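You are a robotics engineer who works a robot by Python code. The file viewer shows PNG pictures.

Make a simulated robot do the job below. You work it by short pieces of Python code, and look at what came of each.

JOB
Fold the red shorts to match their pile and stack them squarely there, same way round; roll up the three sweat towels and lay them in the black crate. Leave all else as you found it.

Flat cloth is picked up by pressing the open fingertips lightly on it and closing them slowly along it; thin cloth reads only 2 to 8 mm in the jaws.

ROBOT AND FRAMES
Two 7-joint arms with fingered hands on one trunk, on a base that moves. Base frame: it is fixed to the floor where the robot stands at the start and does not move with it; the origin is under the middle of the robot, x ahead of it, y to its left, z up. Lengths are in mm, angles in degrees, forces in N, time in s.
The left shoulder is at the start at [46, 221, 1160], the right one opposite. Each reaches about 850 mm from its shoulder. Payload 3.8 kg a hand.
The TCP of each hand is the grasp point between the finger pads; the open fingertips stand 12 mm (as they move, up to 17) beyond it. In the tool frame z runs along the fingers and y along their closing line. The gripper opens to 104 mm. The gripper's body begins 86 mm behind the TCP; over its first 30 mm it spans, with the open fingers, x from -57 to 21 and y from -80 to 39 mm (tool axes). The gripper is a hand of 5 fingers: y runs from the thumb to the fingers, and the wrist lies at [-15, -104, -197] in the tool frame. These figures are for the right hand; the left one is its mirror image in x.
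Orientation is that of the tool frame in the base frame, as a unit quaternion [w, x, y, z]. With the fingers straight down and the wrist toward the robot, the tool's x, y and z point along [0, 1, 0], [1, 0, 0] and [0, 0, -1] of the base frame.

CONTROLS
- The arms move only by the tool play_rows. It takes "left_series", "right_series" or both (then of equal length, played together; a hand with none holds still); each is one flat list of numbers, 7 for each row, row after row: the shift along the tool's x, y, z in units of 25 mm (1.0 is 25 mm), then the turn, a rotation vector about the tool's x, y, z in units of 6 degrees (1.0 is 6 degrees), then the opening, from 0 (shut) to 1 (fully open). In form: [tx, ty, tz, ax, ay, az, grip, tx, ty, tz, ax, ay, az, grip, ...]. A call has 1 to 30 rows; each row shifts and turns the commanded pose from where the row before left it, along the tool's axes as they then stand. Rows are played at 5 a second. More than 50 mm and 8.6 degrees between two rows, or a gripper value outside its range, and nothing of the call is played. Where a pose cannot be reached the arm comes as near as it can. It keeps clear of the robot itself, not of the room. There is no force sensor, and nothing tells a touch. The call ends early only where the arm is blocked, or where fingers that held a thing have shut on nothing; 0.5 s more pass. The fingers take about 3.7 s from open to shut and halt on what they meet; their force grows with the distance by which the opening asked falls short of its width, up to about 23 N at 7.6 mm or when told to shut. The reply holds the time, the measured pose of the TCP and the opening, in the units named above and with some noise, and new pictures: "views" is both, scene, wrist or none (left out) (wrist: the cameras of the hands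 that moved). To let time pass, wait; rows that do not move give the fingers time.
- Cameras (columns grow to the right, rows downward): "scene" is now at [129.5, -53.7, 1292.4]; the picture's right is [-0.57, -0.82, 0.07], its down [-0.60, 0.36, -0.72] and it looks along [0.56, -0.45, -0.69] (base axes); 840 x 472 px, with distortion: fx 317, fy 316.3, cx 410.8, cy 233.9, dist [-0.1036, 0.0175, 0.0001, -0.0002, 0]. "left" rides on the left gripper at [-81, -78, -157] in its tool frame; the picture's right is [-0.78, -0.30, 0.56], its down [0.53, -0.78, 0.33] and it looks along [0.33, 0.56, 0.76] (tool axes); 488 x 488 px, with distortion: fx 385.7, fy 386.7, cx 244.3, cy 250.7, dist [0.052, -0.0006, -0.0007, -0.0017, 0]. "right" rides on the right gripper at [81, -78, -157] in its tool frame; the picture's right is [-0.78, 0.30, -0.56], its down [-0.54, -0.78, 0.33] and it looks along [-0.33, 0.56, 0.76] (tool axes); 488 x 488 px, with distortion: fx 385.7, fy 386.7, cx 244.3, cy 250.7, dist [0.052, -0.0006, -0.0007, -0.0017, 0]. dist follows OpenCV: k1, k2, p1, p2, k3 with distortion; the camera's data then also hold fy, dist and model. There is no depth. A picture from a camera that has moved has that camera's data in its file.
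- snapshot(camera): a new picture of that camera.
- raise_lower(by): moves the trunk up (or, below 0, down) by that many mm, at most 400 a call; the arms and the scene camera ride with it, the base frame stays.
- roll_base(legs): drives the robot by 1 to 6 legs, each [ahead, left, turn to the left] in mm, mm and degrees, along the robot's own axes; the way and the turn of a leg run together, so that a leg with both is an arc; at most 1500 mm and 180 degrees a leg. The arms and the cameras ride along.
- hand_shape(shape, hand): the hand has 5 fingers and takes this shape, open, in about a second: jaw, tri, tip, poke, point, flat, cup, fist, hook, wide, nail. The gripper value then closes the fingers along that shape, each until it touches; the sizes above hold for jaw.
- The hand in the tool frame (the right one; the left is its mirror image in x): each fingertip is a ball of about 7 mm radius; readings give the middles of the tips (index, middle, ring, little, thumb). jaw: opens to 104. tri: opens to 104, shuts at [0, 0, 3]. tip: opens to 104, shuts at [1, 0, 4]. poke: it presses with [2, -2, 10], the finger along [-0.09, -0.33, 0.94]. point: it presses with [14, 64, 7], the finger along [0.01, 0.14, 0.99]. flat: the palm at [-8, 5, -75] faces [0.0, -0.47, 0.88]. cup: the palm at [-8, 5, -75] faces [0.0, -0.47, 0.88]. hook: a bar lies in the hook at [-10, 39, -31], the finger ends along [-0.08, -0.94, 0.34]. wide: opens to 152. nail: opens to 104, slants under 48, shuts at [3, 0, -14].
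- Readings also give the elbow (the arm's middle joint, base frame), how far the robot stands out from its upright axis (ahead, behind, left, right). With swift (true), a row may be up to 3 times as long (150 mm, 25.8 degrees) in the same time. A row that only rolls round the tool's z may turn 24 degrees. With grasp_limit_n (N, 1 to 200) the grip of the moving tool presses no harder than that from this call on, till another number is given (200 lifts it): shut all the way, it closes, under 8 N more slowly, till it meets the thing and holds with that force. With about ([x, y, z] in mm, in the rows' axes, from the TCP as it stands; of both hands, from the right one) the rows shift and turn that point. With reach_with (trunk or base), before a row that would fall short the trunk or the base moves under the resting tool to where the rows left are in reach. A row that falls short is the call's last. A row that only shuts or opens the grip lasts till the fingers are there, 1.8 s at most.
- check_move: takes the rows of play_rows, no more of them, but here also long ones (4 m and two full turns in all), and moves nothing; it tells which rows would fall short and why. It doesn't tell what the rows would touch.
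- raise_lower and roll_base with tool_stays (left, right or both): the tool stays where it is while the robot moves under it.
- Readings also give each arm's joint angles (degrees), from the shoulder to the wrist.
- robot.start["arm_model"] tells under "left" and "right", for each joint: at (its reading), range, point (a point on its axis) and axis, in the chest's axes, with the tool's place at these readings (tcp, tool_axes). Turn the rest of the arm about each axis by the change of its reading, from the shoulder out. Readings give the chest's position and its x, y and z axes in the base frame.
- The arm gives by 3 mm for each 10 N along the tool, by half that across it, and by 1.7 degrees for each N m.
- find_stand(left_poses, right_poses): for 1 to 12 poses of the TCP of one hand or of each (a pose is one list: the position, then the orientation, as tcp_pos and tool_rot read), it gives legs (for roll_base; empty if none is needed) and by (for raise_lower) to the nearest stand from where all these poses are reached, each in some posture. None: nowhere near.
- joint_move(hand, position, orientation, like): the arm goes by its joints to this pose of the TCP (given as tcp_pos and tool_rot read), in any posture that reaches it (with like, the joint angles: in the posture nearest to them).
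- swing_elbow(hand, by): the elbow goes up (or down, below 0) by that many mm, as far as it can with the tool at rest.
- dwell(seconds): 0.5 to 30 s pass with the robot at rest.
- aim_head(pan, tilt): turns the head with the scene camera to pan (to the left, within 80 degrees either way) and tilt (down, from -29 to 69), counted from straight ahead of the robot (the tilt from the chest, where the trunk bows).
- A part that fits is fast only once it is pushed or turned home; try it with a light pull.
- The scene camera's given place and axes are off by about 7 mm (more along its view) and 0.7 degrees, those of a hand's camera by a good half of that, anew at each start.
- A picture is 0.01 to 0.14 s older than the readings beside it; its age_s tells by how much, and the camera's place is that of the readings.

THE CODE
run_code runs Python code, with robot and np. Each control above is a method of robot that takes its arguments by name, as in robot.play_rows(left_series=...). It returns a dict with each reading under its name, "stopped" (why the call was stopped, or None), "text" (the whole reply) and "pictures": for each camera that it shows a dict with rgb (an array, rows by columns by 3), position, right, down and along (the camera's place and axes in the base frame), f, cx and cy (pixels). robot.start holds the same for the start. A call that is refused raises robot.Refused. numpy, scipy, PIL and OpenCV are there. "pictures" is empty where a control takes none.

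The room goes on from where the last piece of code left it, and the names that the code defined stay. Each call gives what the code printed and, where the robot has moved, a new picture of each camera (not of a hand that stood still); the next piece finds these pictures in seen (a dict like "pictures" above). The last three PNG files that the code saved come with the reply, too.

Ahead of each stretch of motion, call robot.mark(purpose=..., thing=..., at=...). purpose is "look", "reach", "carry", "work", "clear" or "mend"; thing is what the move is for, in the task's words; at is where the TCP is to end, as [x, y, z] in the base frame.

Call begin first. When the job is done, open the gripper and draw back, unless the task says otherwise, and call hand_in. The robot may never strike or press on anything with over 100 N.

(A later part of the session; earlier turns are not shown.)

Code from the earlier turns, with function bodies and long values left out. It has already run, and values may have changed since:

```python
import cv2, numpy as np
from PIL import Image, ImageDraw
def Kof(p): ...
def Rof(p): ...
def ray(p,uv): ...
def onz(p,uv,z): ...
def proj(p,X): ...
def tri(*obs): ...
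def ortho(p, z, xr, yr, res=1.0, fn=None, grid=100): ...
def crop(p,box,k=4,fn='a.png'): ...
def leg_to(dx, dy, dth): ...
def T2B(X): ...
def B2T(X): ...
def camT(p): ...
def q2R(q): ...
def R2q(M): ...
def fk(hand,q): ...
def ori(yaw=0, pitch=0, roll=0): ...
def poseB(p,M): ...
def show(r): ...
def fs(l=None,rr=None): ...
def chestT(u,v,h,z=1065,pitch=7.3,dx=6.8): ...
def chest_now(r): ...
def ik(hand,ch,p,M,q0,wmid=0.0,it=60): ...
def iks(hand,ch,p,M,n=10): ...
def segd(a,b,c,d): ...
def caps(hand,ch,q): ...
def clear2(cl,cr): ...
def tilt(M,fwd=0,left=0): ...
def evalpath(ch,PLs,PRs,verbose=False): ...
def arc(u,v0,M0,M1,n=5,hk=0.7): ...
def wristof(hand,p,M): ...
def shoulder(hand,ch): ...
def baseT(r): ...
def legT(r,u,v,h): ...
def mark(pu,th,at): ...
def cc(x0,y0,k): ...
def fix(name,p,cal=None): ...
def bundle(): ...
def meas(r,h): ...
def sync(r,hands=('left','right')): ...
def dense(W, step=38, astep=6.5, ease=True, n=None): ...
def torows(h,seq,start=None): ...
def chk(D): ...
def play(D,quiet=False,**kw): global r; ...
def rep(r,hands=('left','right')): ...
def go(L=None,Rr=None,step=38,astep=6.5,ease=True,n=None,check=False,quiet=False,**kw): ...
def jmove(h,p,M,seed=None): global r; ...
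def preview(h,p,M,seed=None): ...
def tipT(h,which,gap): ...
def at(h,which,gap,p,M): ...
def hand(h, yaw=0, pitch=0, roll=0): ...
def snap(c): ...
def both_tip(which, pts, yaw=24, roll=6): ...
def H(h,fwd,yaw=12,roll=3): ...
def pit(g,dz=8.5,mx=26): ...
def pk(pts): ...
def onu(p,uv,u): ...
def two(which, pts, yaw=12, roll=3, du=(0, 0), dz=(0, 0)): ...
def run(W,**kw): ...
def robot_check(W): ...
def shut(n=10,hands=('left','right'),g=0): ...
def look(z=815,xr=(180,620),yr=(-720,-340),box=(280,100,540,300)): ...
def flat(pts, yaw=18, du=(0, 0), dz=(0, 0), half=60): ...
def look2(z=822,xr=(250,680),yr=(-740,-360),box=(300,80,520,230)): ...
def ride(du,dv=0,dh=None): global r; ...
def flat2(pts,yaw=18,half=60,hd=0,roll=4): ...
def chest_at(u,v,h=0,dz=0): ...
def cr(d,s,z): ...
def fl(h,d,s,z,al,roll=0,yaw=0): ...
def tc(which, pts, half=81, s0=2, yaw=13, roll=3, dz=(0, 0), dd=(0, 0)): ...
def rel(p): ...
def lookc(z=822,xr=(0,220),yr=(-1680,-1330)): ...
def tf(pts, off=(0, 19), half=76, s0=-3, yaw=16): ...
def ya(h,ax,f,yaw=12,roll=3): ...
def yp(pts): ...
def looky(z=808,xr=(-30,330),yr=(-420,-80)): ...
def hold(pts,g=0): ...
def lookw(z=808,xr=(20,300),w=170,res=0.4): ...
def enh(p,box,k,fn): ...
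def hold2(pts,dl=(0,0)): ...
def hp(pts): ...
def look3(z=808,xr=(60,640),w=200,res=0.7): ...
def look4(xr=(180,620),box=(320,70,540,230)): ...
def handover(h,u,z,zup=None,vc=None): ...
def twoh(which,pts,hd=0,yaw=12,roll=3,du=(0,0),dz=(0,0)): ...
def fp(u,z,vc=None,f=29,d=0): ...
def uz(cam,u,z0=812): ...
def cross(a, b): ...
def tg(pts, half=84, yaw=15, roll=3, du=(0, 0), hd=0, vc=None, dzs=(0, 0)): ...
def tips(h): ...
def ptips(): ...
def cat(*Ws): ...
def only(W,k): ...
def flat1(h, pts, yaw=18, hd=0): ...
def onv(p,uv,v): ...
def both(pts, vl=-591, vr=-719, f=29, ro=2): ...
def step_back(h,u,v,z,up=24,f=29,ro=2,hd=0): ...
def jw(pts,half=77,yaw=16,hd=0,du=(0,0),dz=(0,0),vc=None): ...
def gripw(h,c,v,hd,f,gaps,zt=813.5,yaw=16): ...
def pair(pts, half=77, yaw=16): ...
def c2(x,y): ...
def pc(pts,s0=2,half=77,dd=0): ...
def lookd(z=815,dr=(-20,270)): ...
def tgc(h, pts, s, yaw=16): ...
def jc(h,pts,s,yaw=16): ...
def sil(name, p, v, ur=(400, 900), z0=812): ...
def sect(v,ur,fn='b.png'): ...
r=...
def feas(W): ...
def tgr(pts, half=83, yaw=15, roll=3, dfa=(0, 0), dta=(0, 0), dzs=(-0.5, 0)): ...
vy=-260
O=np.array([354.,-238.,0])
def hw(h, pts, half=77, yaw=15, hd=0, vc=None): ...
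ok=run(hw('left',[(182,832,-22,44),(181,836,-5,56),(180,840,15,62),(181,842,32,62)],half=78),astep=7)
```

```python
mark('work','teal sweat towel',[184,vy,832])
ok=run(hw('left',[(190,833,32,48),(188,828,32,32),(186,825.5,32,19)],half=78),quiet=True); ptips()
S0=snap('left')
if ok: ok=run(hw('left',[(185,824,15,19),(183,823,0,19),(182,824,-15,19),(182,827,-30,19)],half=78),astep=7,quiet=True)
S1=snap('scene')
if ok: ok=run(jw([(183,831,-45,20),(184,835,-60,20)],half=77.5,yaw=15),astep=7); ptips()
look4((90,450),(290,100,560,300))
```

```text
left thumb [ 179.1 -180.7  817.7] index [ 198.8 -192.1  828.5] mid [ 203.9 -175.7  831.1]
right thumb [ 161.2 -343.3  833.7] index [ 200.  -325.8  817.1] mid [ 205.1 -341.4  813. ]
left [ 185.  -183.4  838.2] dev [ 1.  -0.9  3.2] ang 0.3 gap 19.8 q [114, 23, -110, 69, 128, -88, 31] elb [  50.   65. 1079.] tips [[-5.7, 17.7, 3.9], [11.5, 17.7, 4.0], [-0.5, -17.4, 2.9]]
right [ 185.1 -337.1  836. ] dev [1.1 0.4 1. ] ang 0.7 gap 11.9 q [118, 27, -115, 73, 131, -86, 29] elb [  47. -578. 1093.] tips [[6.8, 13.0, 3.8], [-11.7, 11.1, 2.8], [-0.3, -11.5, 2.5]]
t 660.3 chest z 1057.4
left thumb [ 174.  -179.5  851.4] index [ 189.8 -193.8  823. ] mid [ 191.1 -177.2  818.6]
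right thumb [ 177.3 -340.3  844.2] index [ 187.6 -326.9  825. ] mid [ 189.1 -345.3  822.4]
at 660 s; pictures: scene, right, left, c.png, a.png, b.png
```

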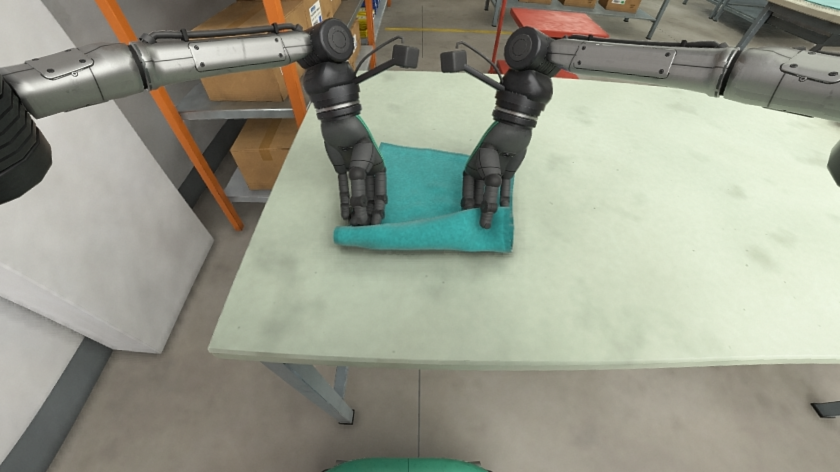

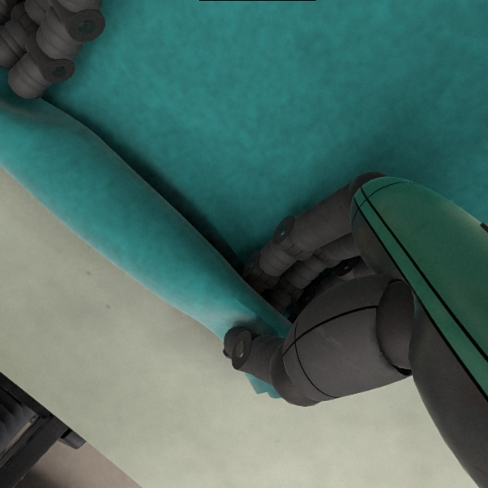

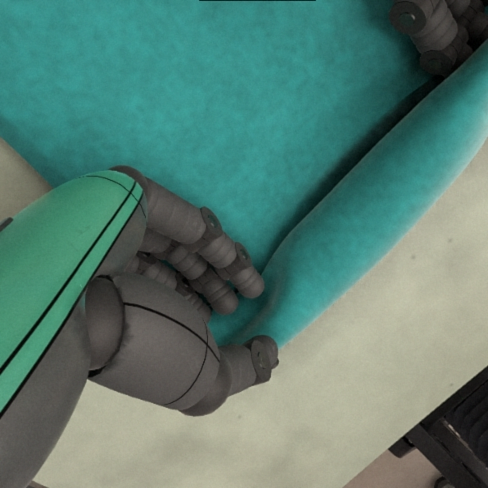

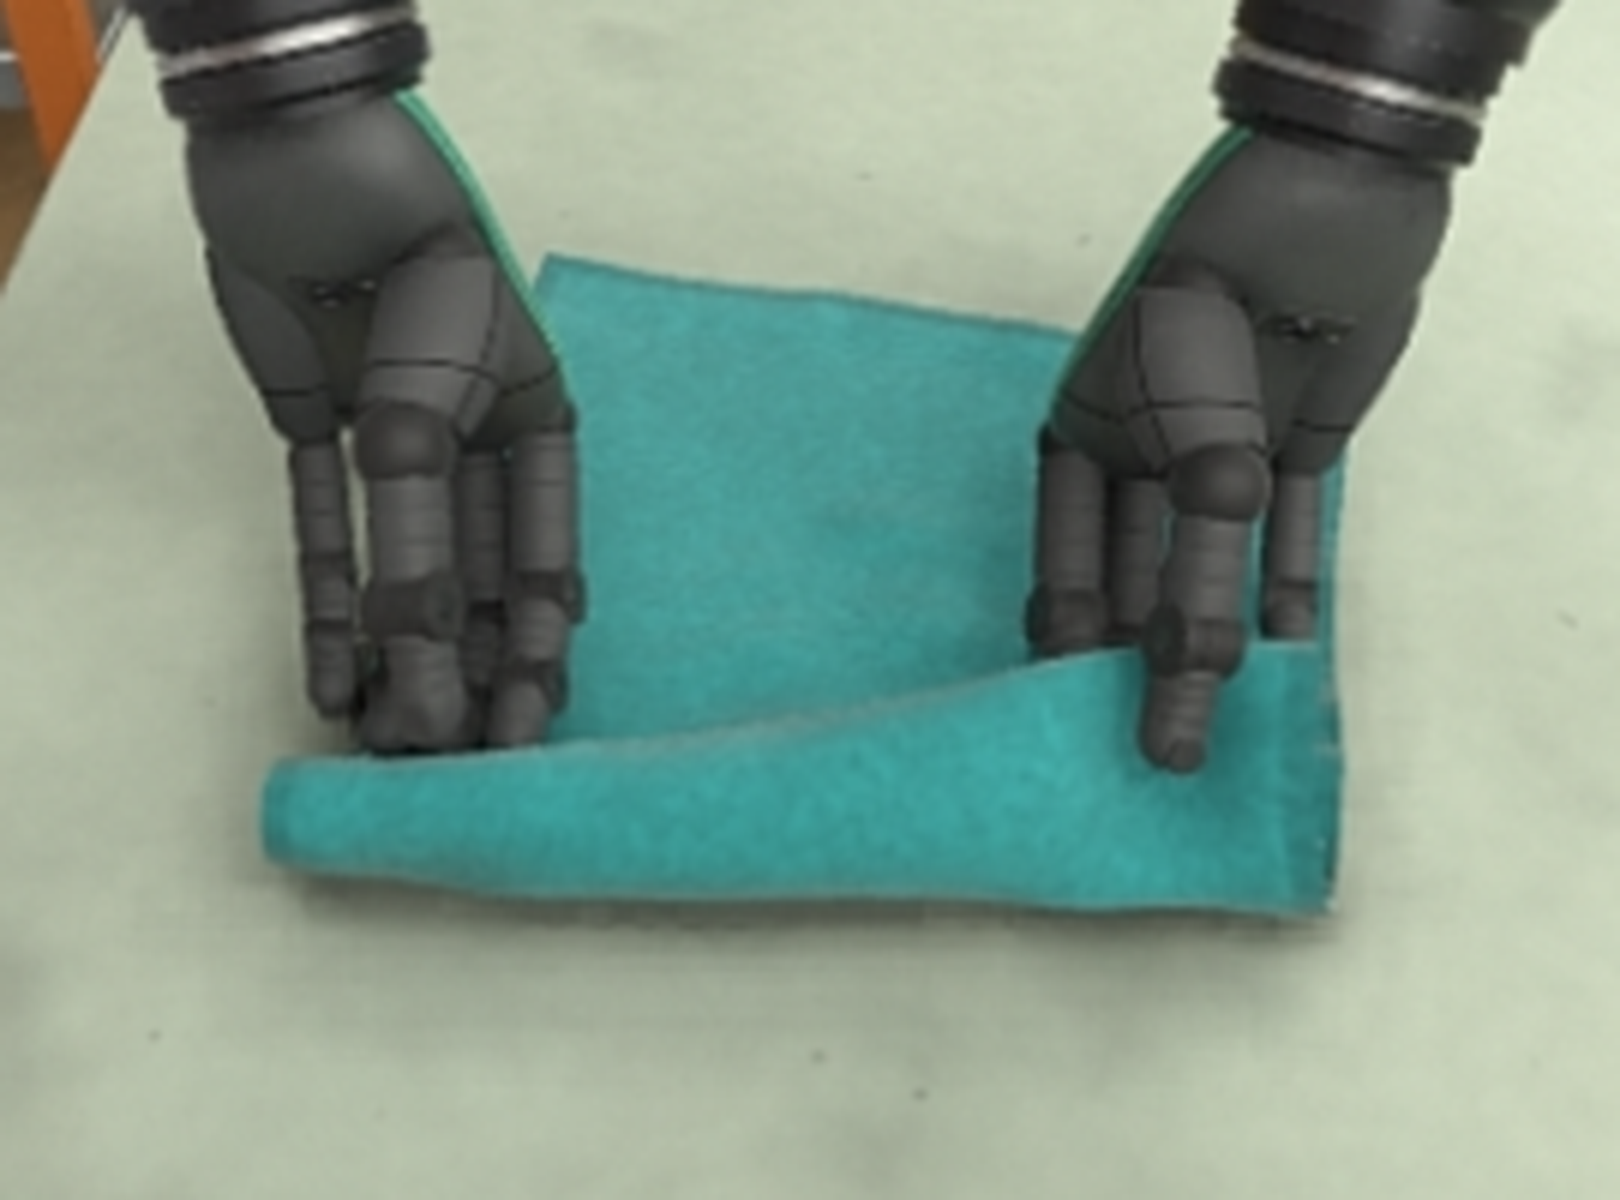

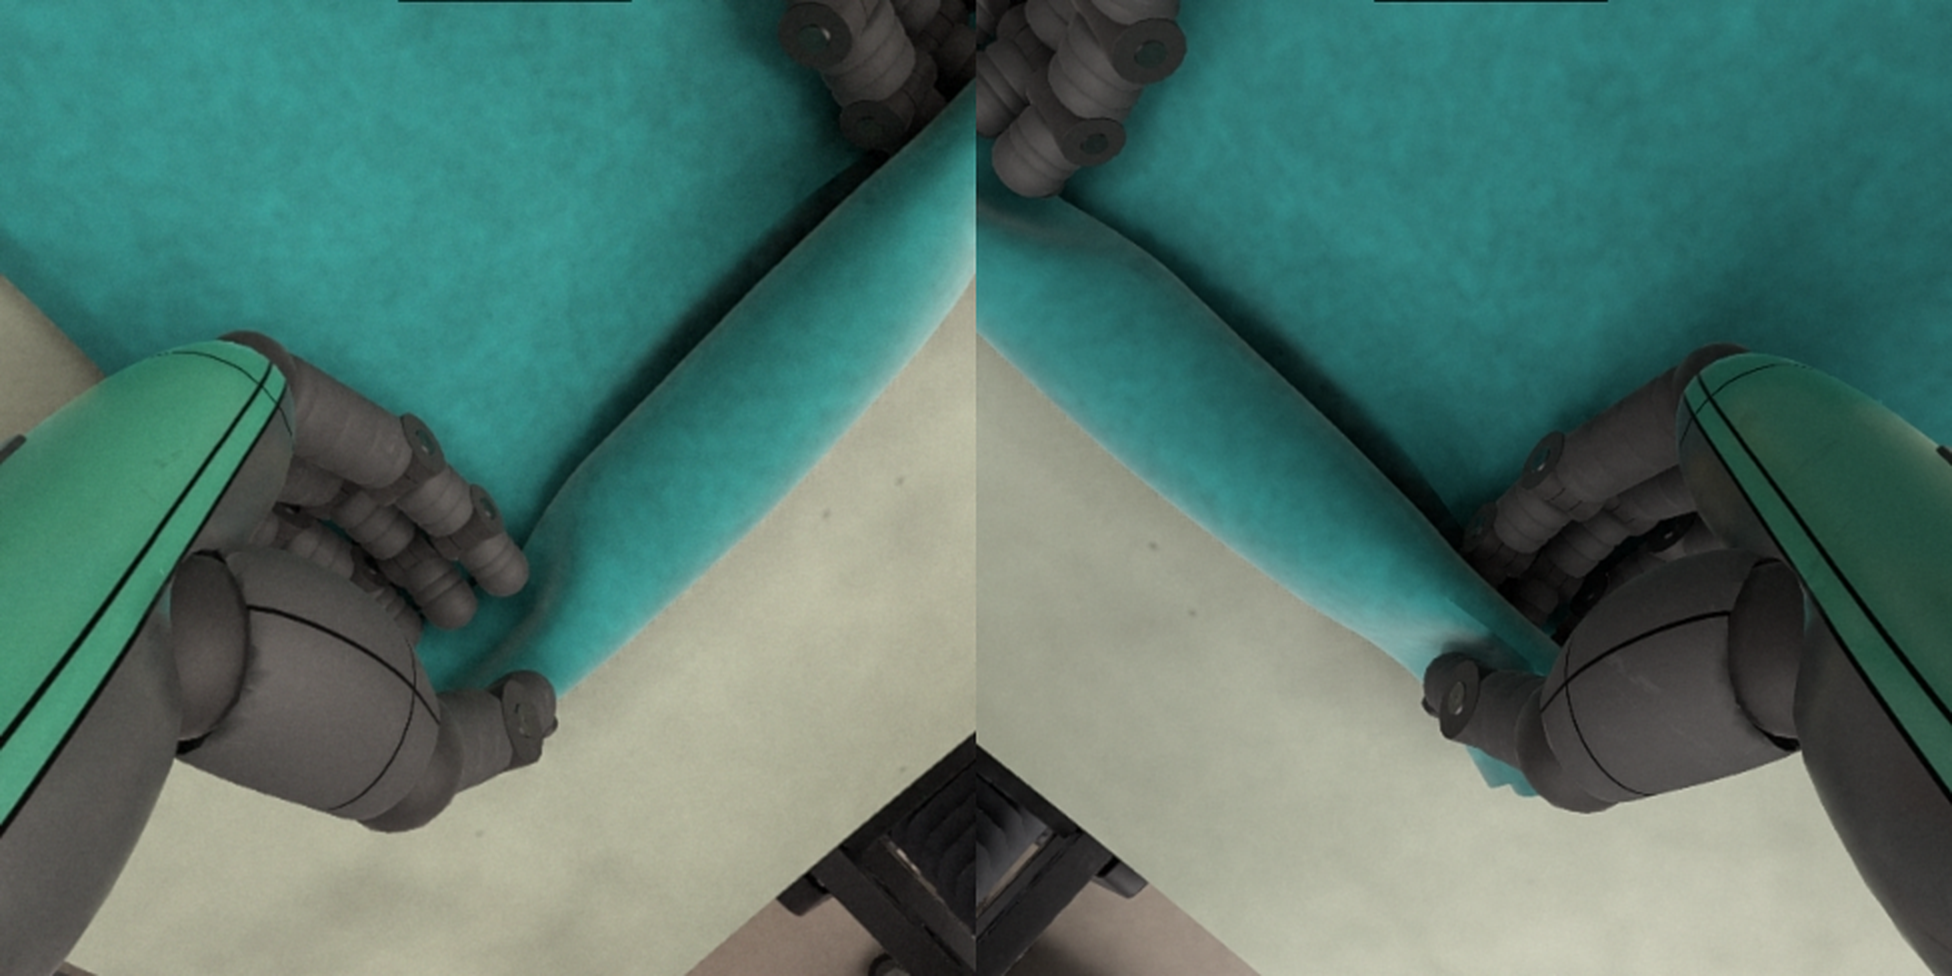

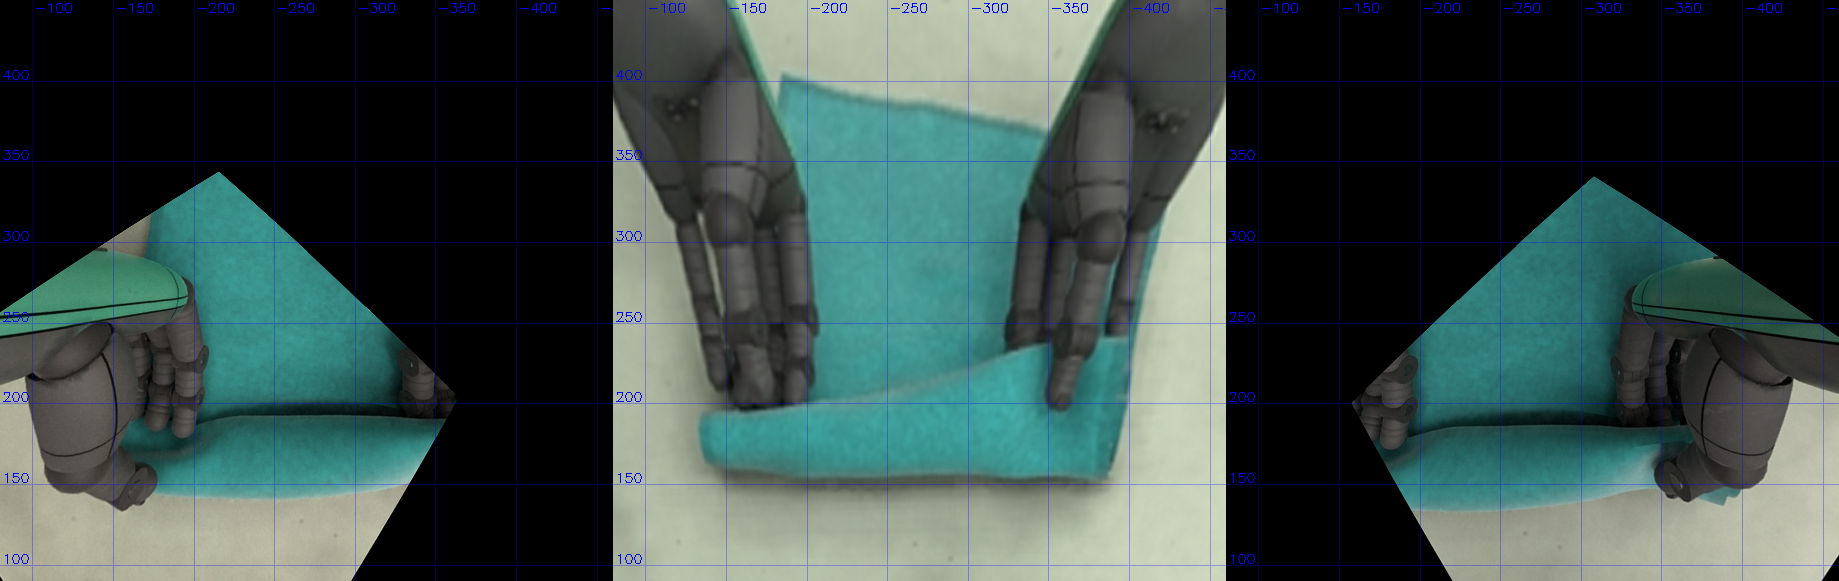

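```python
mark('mend','teal sweat towel',[165,vy,875])
Wl=hw('left',[(188,846,-52,26),(190,856,-40,36),(180,868,-22,48),(165,878,-5,60)])
Wr=hw('right',[(180,832,-40,22),(172,831,-20,44),(166,846,-10,60),(165,878,-5,60)])
ok=run(dict(L=Wl['L'],Rr=Wr['Rr']),astep=7); ptips()
look4((50,450),(290,100,560,300))
```

```text
left [ 165.5 -182.5  878. ] dev [0.5 0.5 0. ] ang 0.4 gap 59.4 q [138, 46, -117, 126, 77, -57, 71] elb [ -35.  164. 1158.] tips [[-6.1, 36.4, 4.2], [10.8, 36.4, 4.2], [1.1, -38.1, 2.8]]
right [ 164.8 -336.8  877.8] dev [-0.2  0.2 -0.2] ang 0.2 gap 58.7 q [143, 51, -123, 129, 78, -56, 69] elb [ -48. -677. 1160.] tips [[5.6, 36.9, 4.2], [-11.0, 37.7, 4.0], [0.6, -38.4, 4.2]]
t 663.7 chest z 1057.2
left thumb [ 128.9 -171.6  878.2] index [ 198.5 -198.2  871.3] mid [ 202.9 -181.9  870.1]
right thumb [ 127.3 -345.9  877. ] index [ 198.5 -321.6  870.8] mid [ 203.5 -337.5  869.7]
at 664 s; pictures: scene, right, left, c.png, a.png, b.png
```

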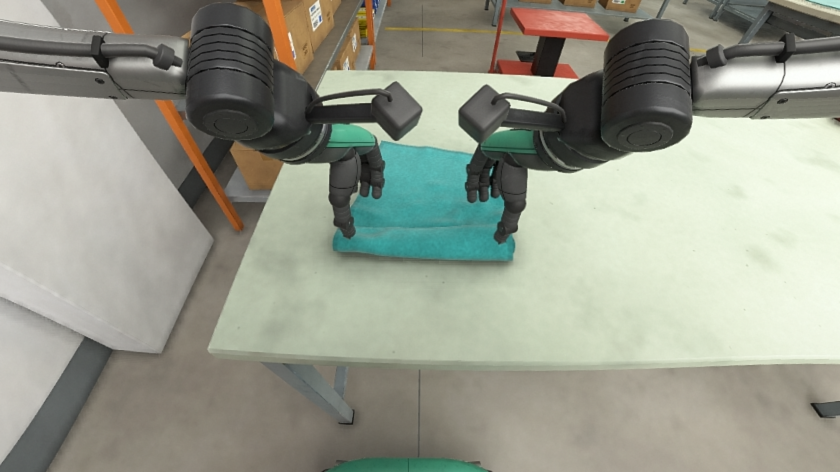

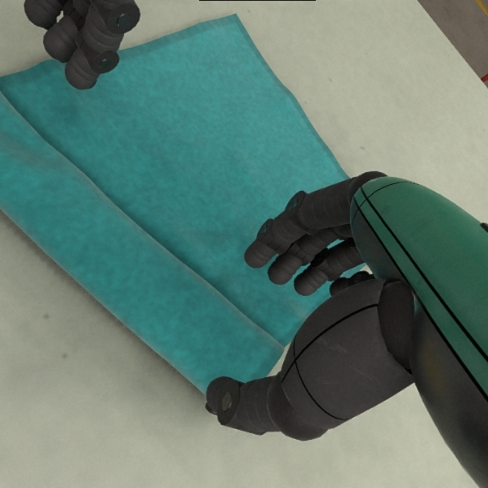

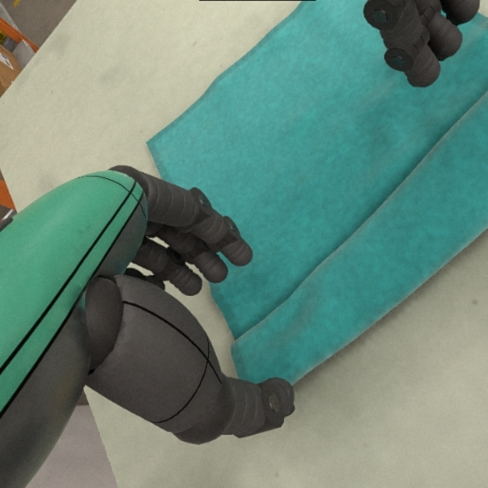

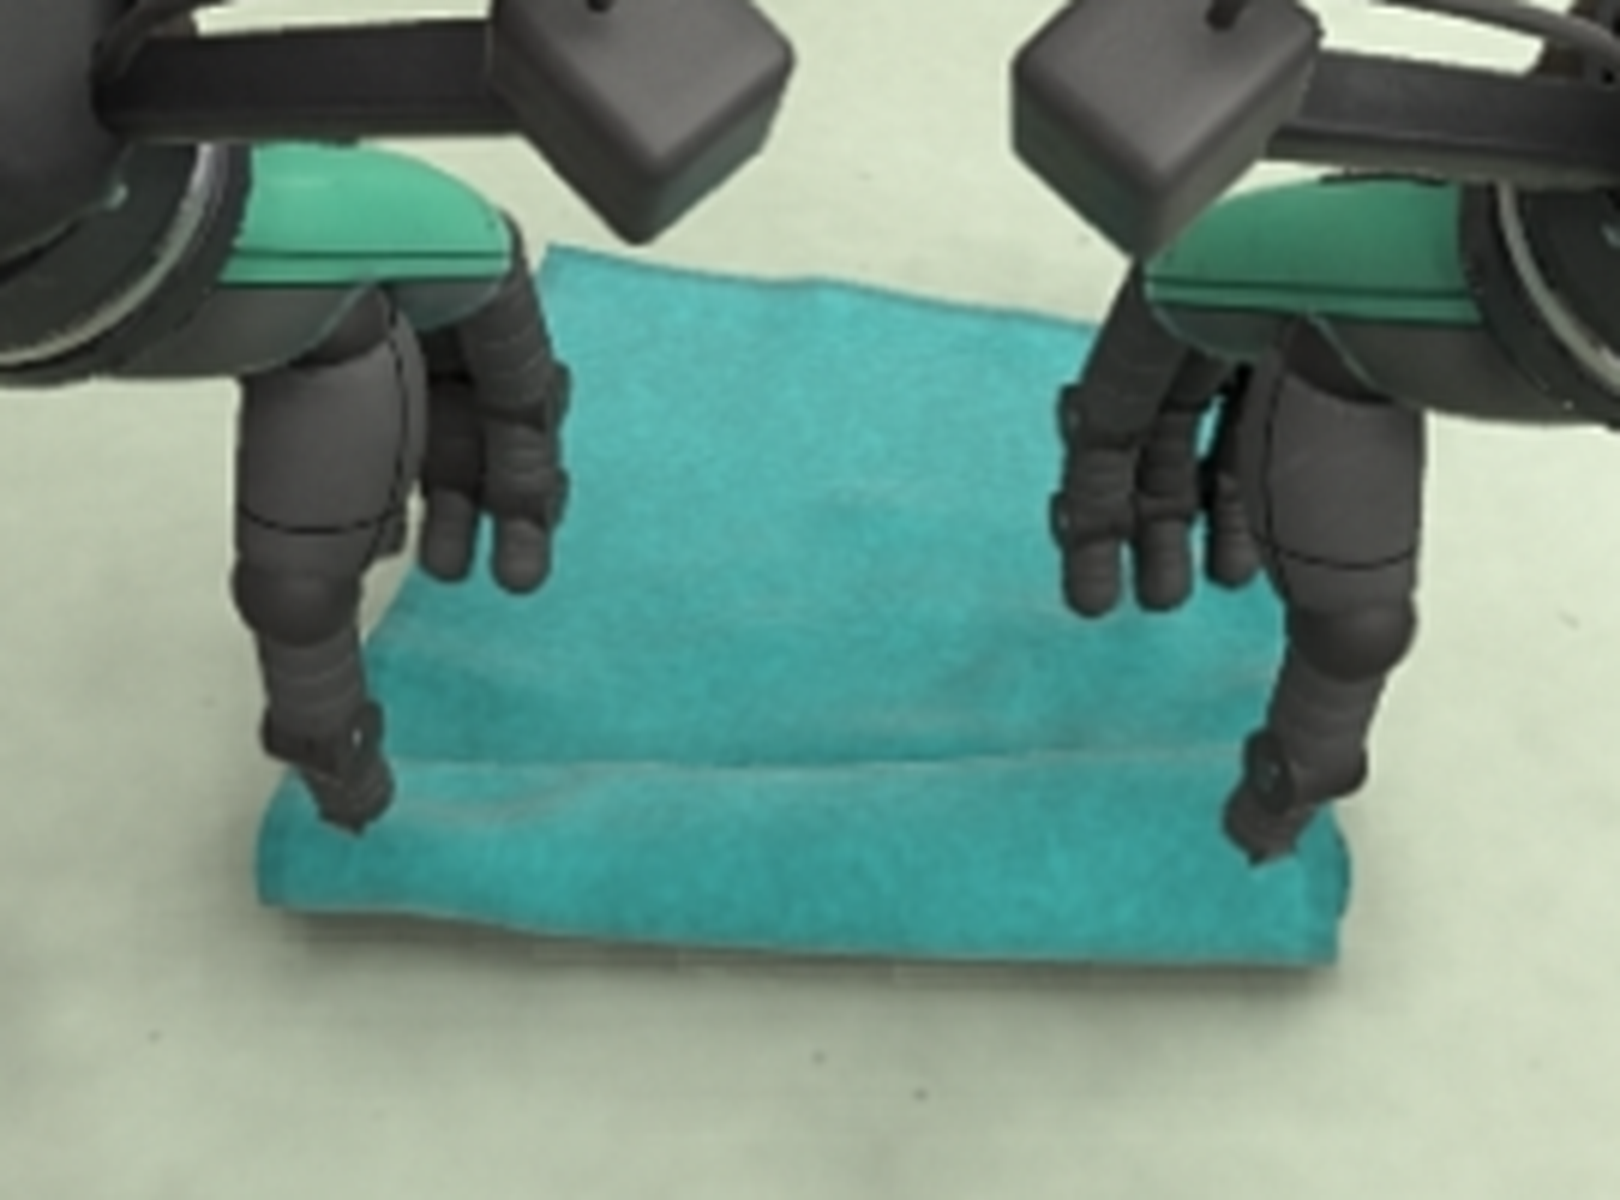

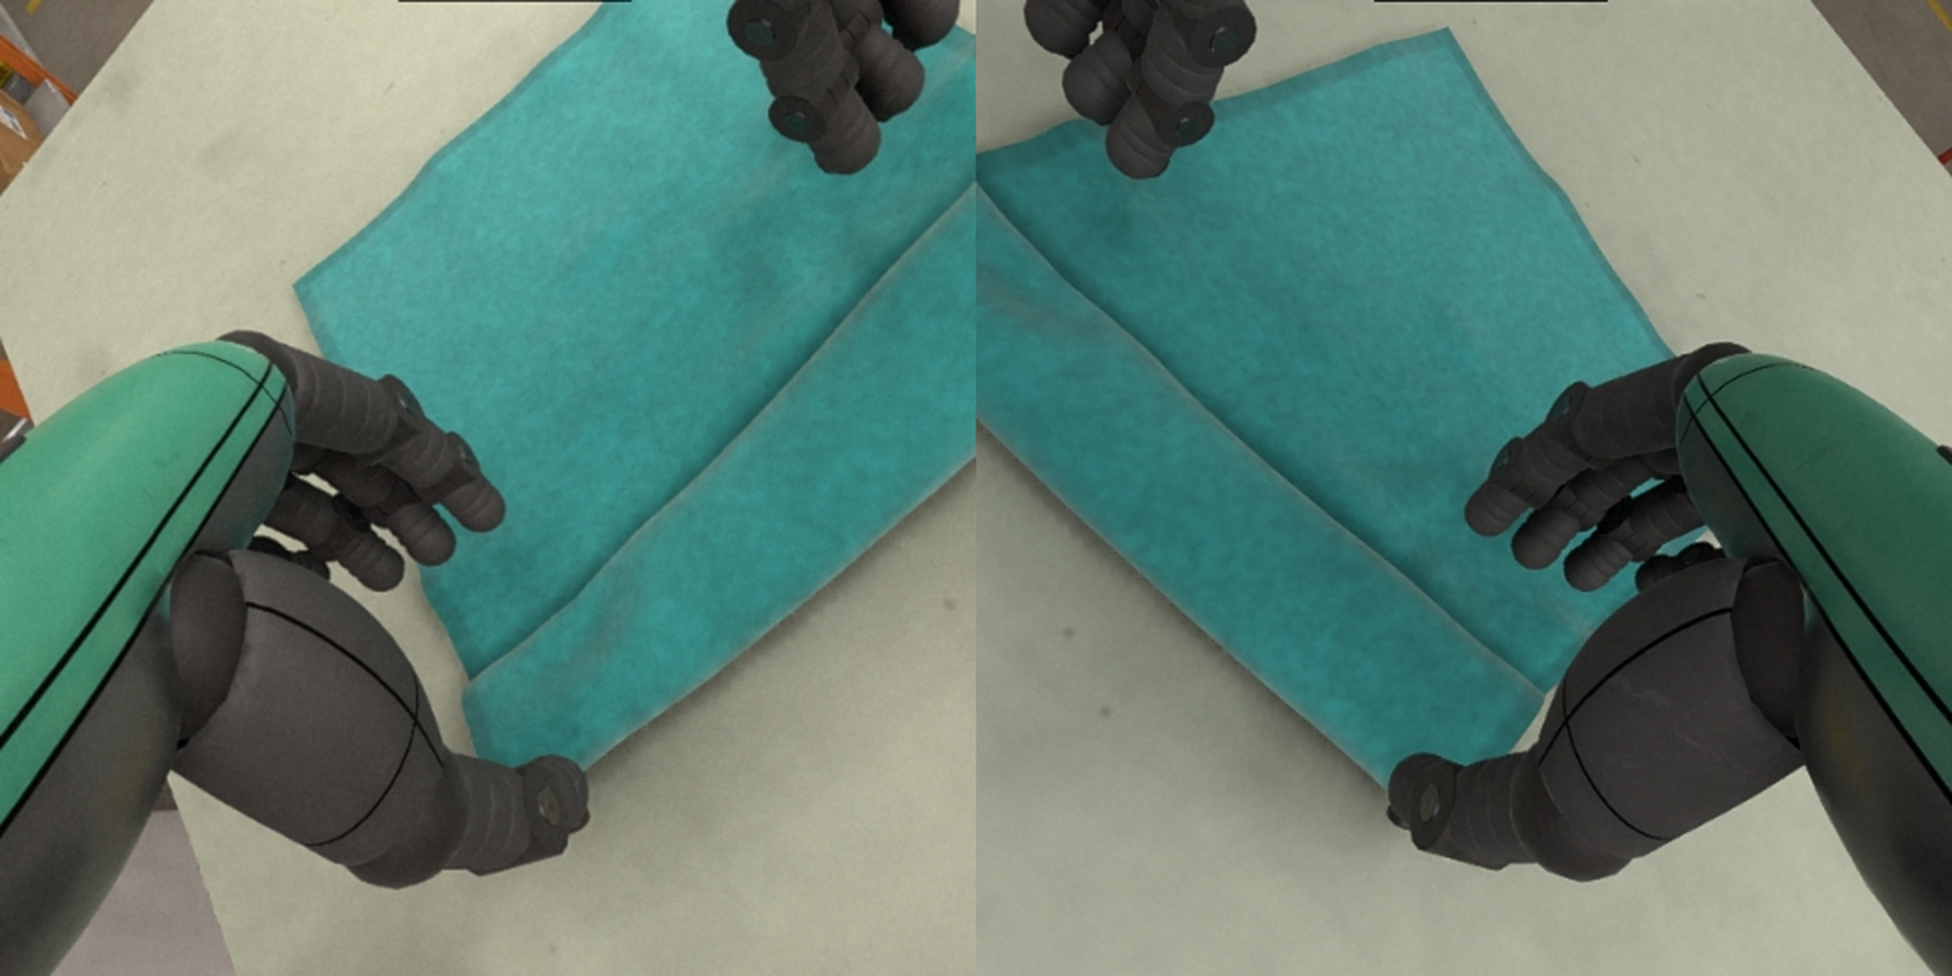

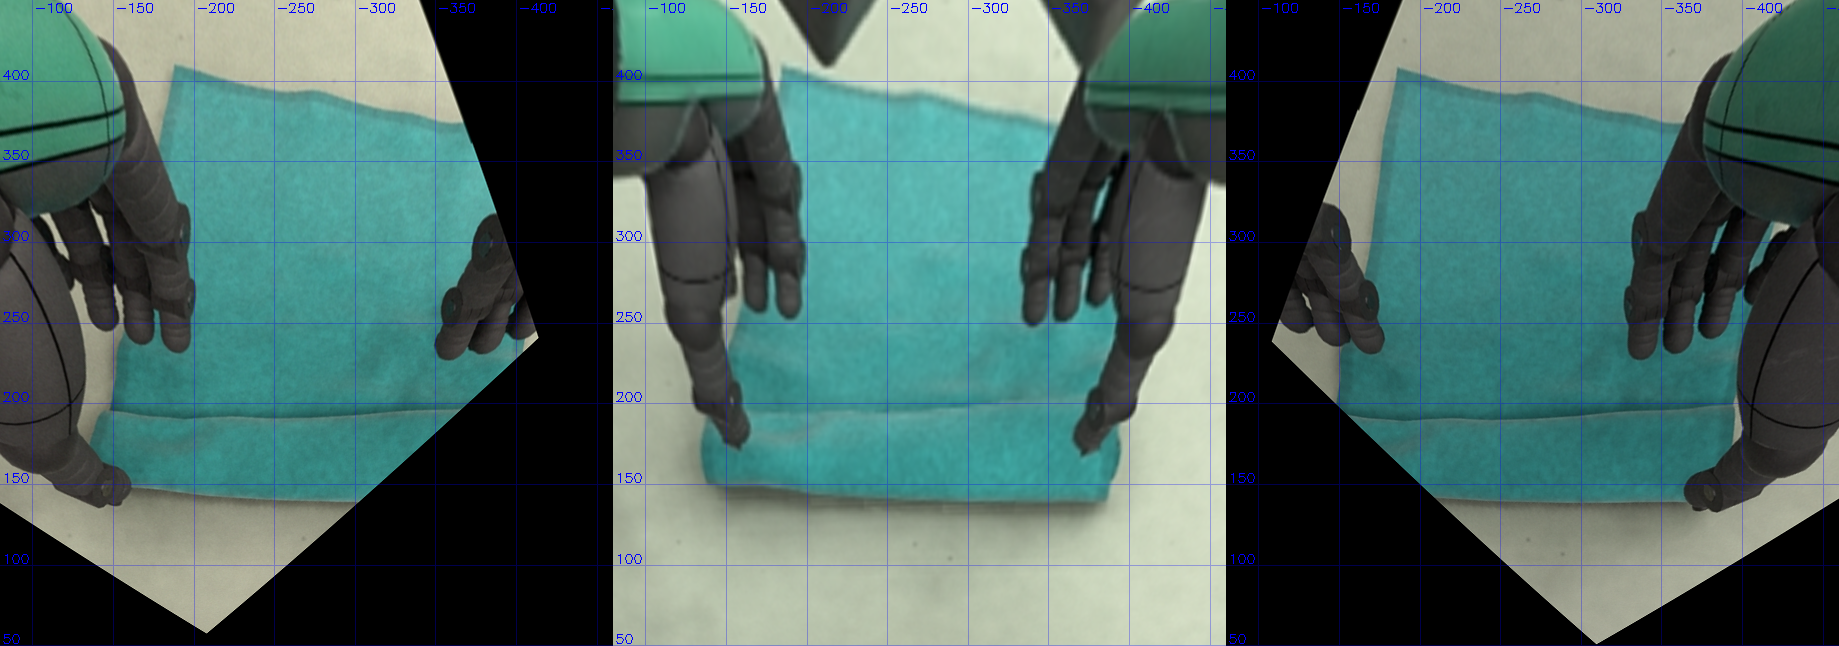

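```python
mark('mend','teal sweat towel',[352,-303,840])
W=twoh('thumb',[(240,-285,92,868,0,58),(322,-298,93,836,3,54)],hd=-10,dz=(-0.7,0))
ok=run(W); ptips()
Lp=snap('left'); Rp=snap('right'); S_=snap('scene')
Image.fromarray(np.hstack([ortho(fix(n,p),807,(280,450),(-470,-150),0.36,None,50) for n,p in (('left',Lp),('right',Rp))])).save('b.png')
ortho(fix('scene',S_),807,(130,450),(-470,-100),0.4,'c.png',50)
```

```text
left [ 370.1 -219.5  839.8] dev [ 0.5 -0.5 -0.3] ang 0.1 gap 53.6 q [120, 24, -114, 79, 83, -40, 42] elb [  43.   70. 1106.] tips [[-5.9, 34.6, 4.0], [11.1, 34.8, 4.4], [0.1, -35.7, 3.1]]
right [ 340.9 -388.5  839.7] dev [ 1.3 -0.  -1.1] ang 0.2 gap 53.6 q [129, 41, -123, 98, 68, -48, 69] elb [   5. -638. 1127.] tips [[6.5, 33.7, 3.6], [-10.5, 33.4, 3.8], [0.7, -35.5, 3.5]]
t 665.8 chest z 1056.8
left thumb [ 337.2 -206.2  834.9] index [ 400.  -238.2  837.8] mid [ 406.6 -222.5  836.7]
right thumb [ 305.6 -389.   834.5] index [ 374.5 -380.7  838. ] mid [ 374.8 -397.7  837.1]
at 666 s; pictures: scene, right, left, b.png, c.png
```

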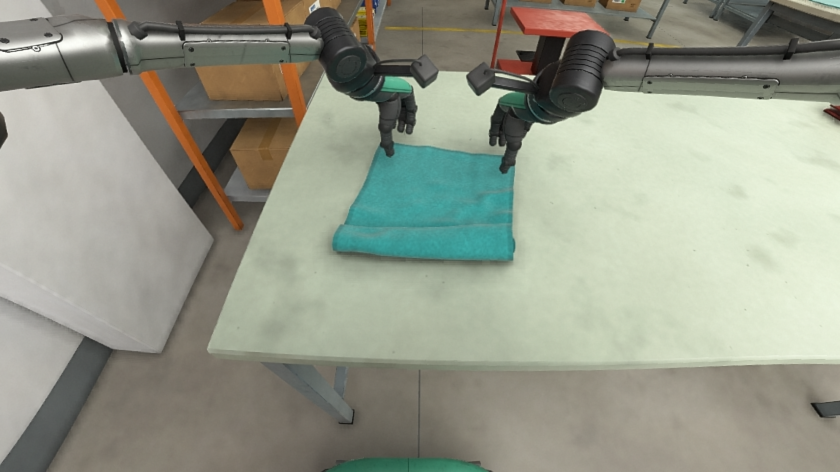

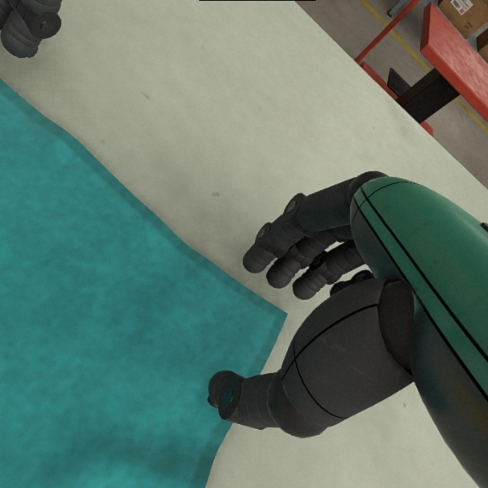

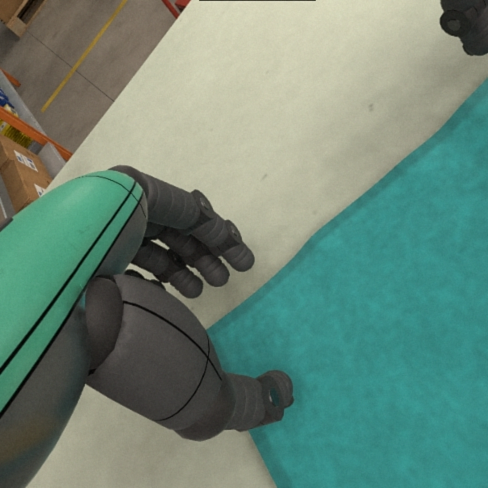

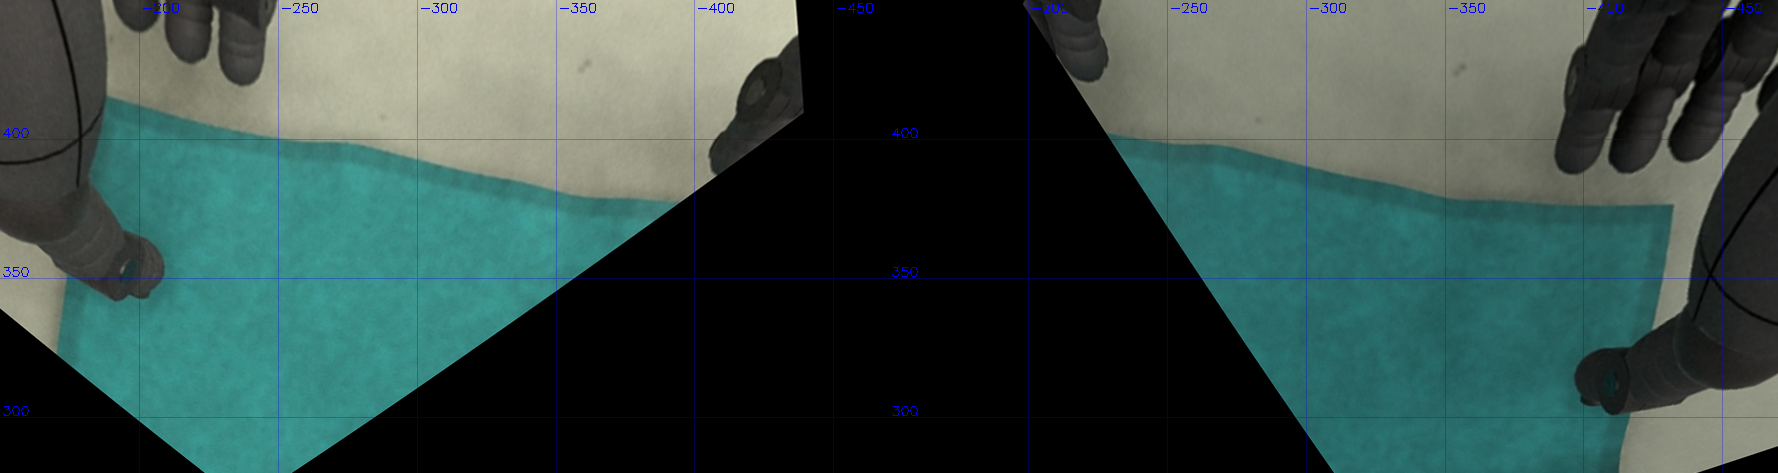

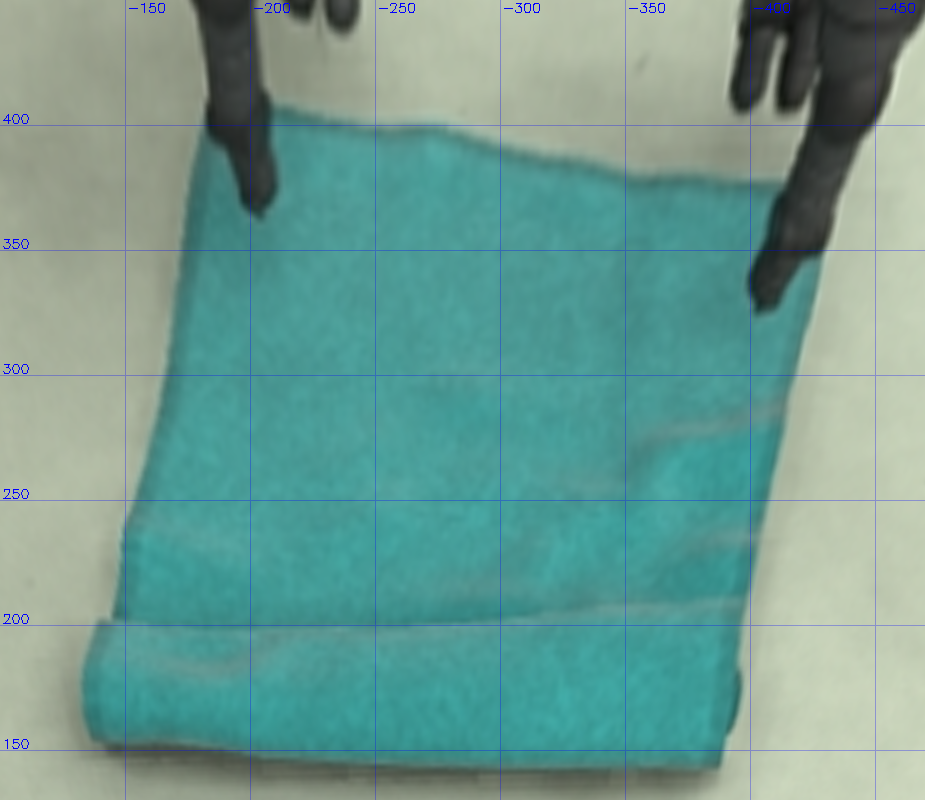

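```python
mark('mend','teal sweat towel',[356,-304,815])
ok=run(twoh('thumb',[(327,-299,93,818,2.2,42),(327,-299,93,811.5,2.2,42)],hd=-10,dz=(-0.7,0)))
if ok:
    ptips(); shut(9); ptips()
Lp=snap('left'); Rp=snap('right')
Image.fromarray(np.hstack([Lp['rgb'],Rp['rgb']])).resize((1952,976),Image.LANCZOS).save('a.png')
```

```text
left [ 369.4 -218.5  817.5] dev [ 0.4 -0.8  2.6] ang 0.1 gap 40.3 q [118, 23, -114, 78, 82, -40, 42] elb [  47.   66. 1094.] tips [[-6.1, 26.9, 4.1], [10.4, 28.1, 4.7], [0.0, -27.3, 2.3]]
right [ 339.9 -389.2  819.4] dev [1.2 0.6 3.8] ang 0.1 gap 41.4 q [126, 40, -123, 97, 66, -47, 70] elb [   9. -636. 1117.] tips [[5.5, 27.7, 3.4], [-11.0, 28.4, 3.7], [-0.1, -26.3, 2.6]]
t 667.0 chest z 1057.0
left thumb [ 344.1 -208.4  814.2] index [ 392.1 -234.5  814.6] mid [ 399.4 -219.7  813.4]
right thumb [ 313.7 -390.1  815.8] index [ 367.5 -382.6  817.3] mid [ 368.8 -399.   816.3]
left [ 369.  -219.1  816.4] dev [-0.  -1.4  1.5] ang 0.2 gap 8.3 q [118, 23, -115, 78, 82, -39, 42] elb [  46.   67. 1094.] tips [[-5.7, 10.0, 3.6], [10.8, 9.2, 2.2], [-0.9, -2.3, 0.1]]
right [ 339.8 -388.5  818.1] dev [1.1 1.2 2.5] ang 0.2 gap 10.8 q [126, 40, -123, 97, 66, -47, 70] elb [   9. -637. 1117.] tips [[6.5, 11.9, 3.1], [-10.5, 13.3, 2.6], [1.4, -3.2, -0.1]]
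t 670.0 chest z 1056.8
left thumb [ 366.6 -219.1  816.2] index [ 376.2 -228.4  813.5] mid [ 381.7 -212.7  814.1]
right thumb [ 336.6 -387.2  818.1] index [ 351.6 -381.4  815.8] mid [ 353.6 -398.4  815.6]
at 670 s; pictures: scene, right, left, a.png
```

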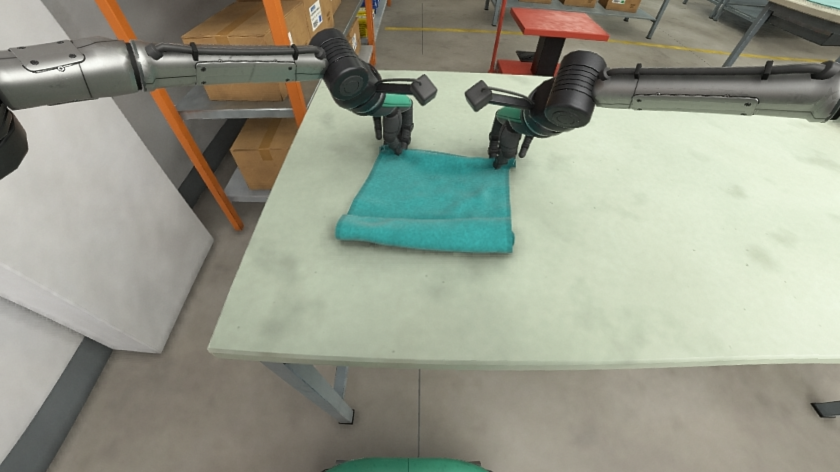

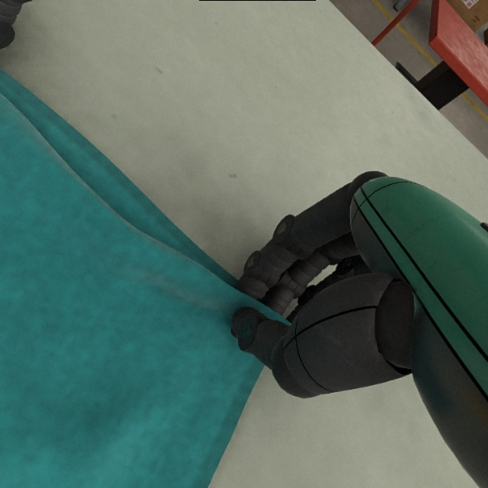

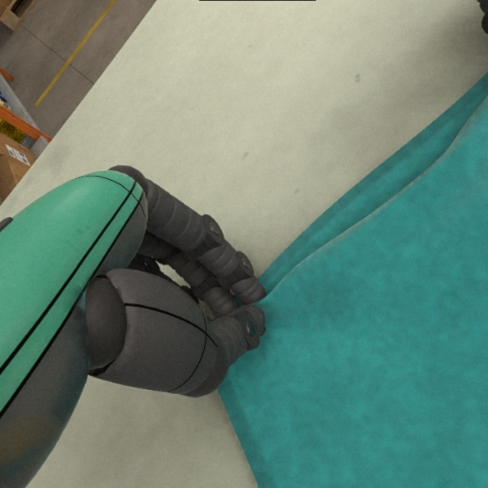

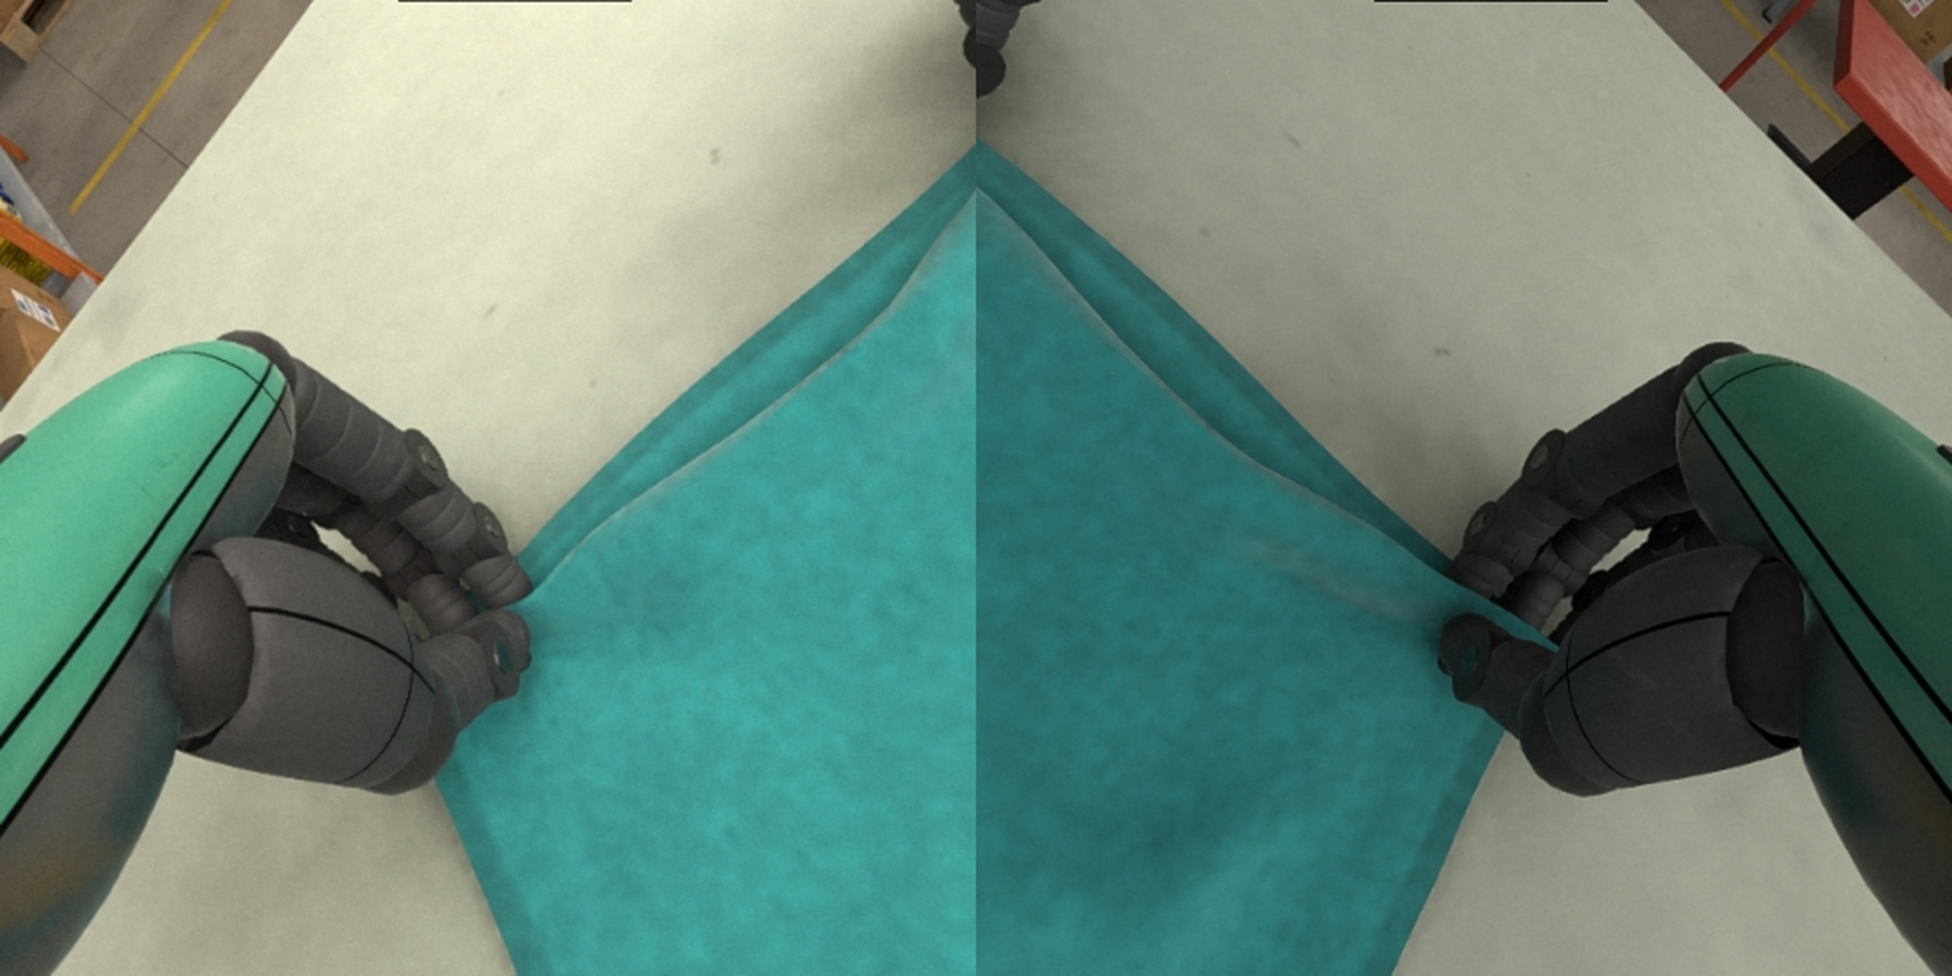

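```python
print(r['time_s'], O, np.round(baseT(r),1))
mark('mend','teal sweat towel',[385,-255,1205])
W=hold([(353,-303.5,840,-10,2,87),(340,-297,920,-7,6,87.5),(335,-280,1030,-3,18,88),(355,-262,1130,0,32,88),(385,-255,1205,0.9,40,88)])
ok=run(W,step=34); ptips()
S_=snap('scene'); Lp=snap('left'); Rp=snap('right')
crop(S_,(250,0,590,280),4,'c.png')
Image.fromarray(np.hstack([Lp['rgb'],Rp['rgb']])).resize((1952,976),Image.LANCZOS).save('a.png')
```

```text
670.0 [ 354. -238.    0.] [-308.  -253.3    0.9]
left [ 383.9 -167.6 1204.1] dev [ 0.3 -0.6 -0.9] ang 0.4 gap 1.8 q [149, 33, -107, 88, 64, -48, 57] elb [ -36.  111. 1220.] tips [[-9.3, 9.9, 5.0], [12.1, 9.0, 3.9], [-1.0, 0.1, 0.1]]
right [ 387.7 -342.9 1203.7] dev [ 1.3  0.1 -1.3] ang 0.5 gap 4.0 q [150, 37, -109, 89, 66, -46, 54] elb [ -36. -620. 1217.] tips [[5.5, 12.4, 5.3], [-11.7, 12.0, 3.8], [1.8, -2.6, 0.6]]
t 673.3 chest z 1056.7
left thumb [ 383.9 -168.6 1204. ] index [ 392.8 -178.9 1205.5] mid [ 395.4 -157.7 1207.9]
right thumb [ 385.7 -341.7 1201.4] index [ 399.2 -334.5 1206.8] mid [ 401.5 -351.5 1209.3]
at 675 s; pictures: scene, right, left, c.png, a.png
```

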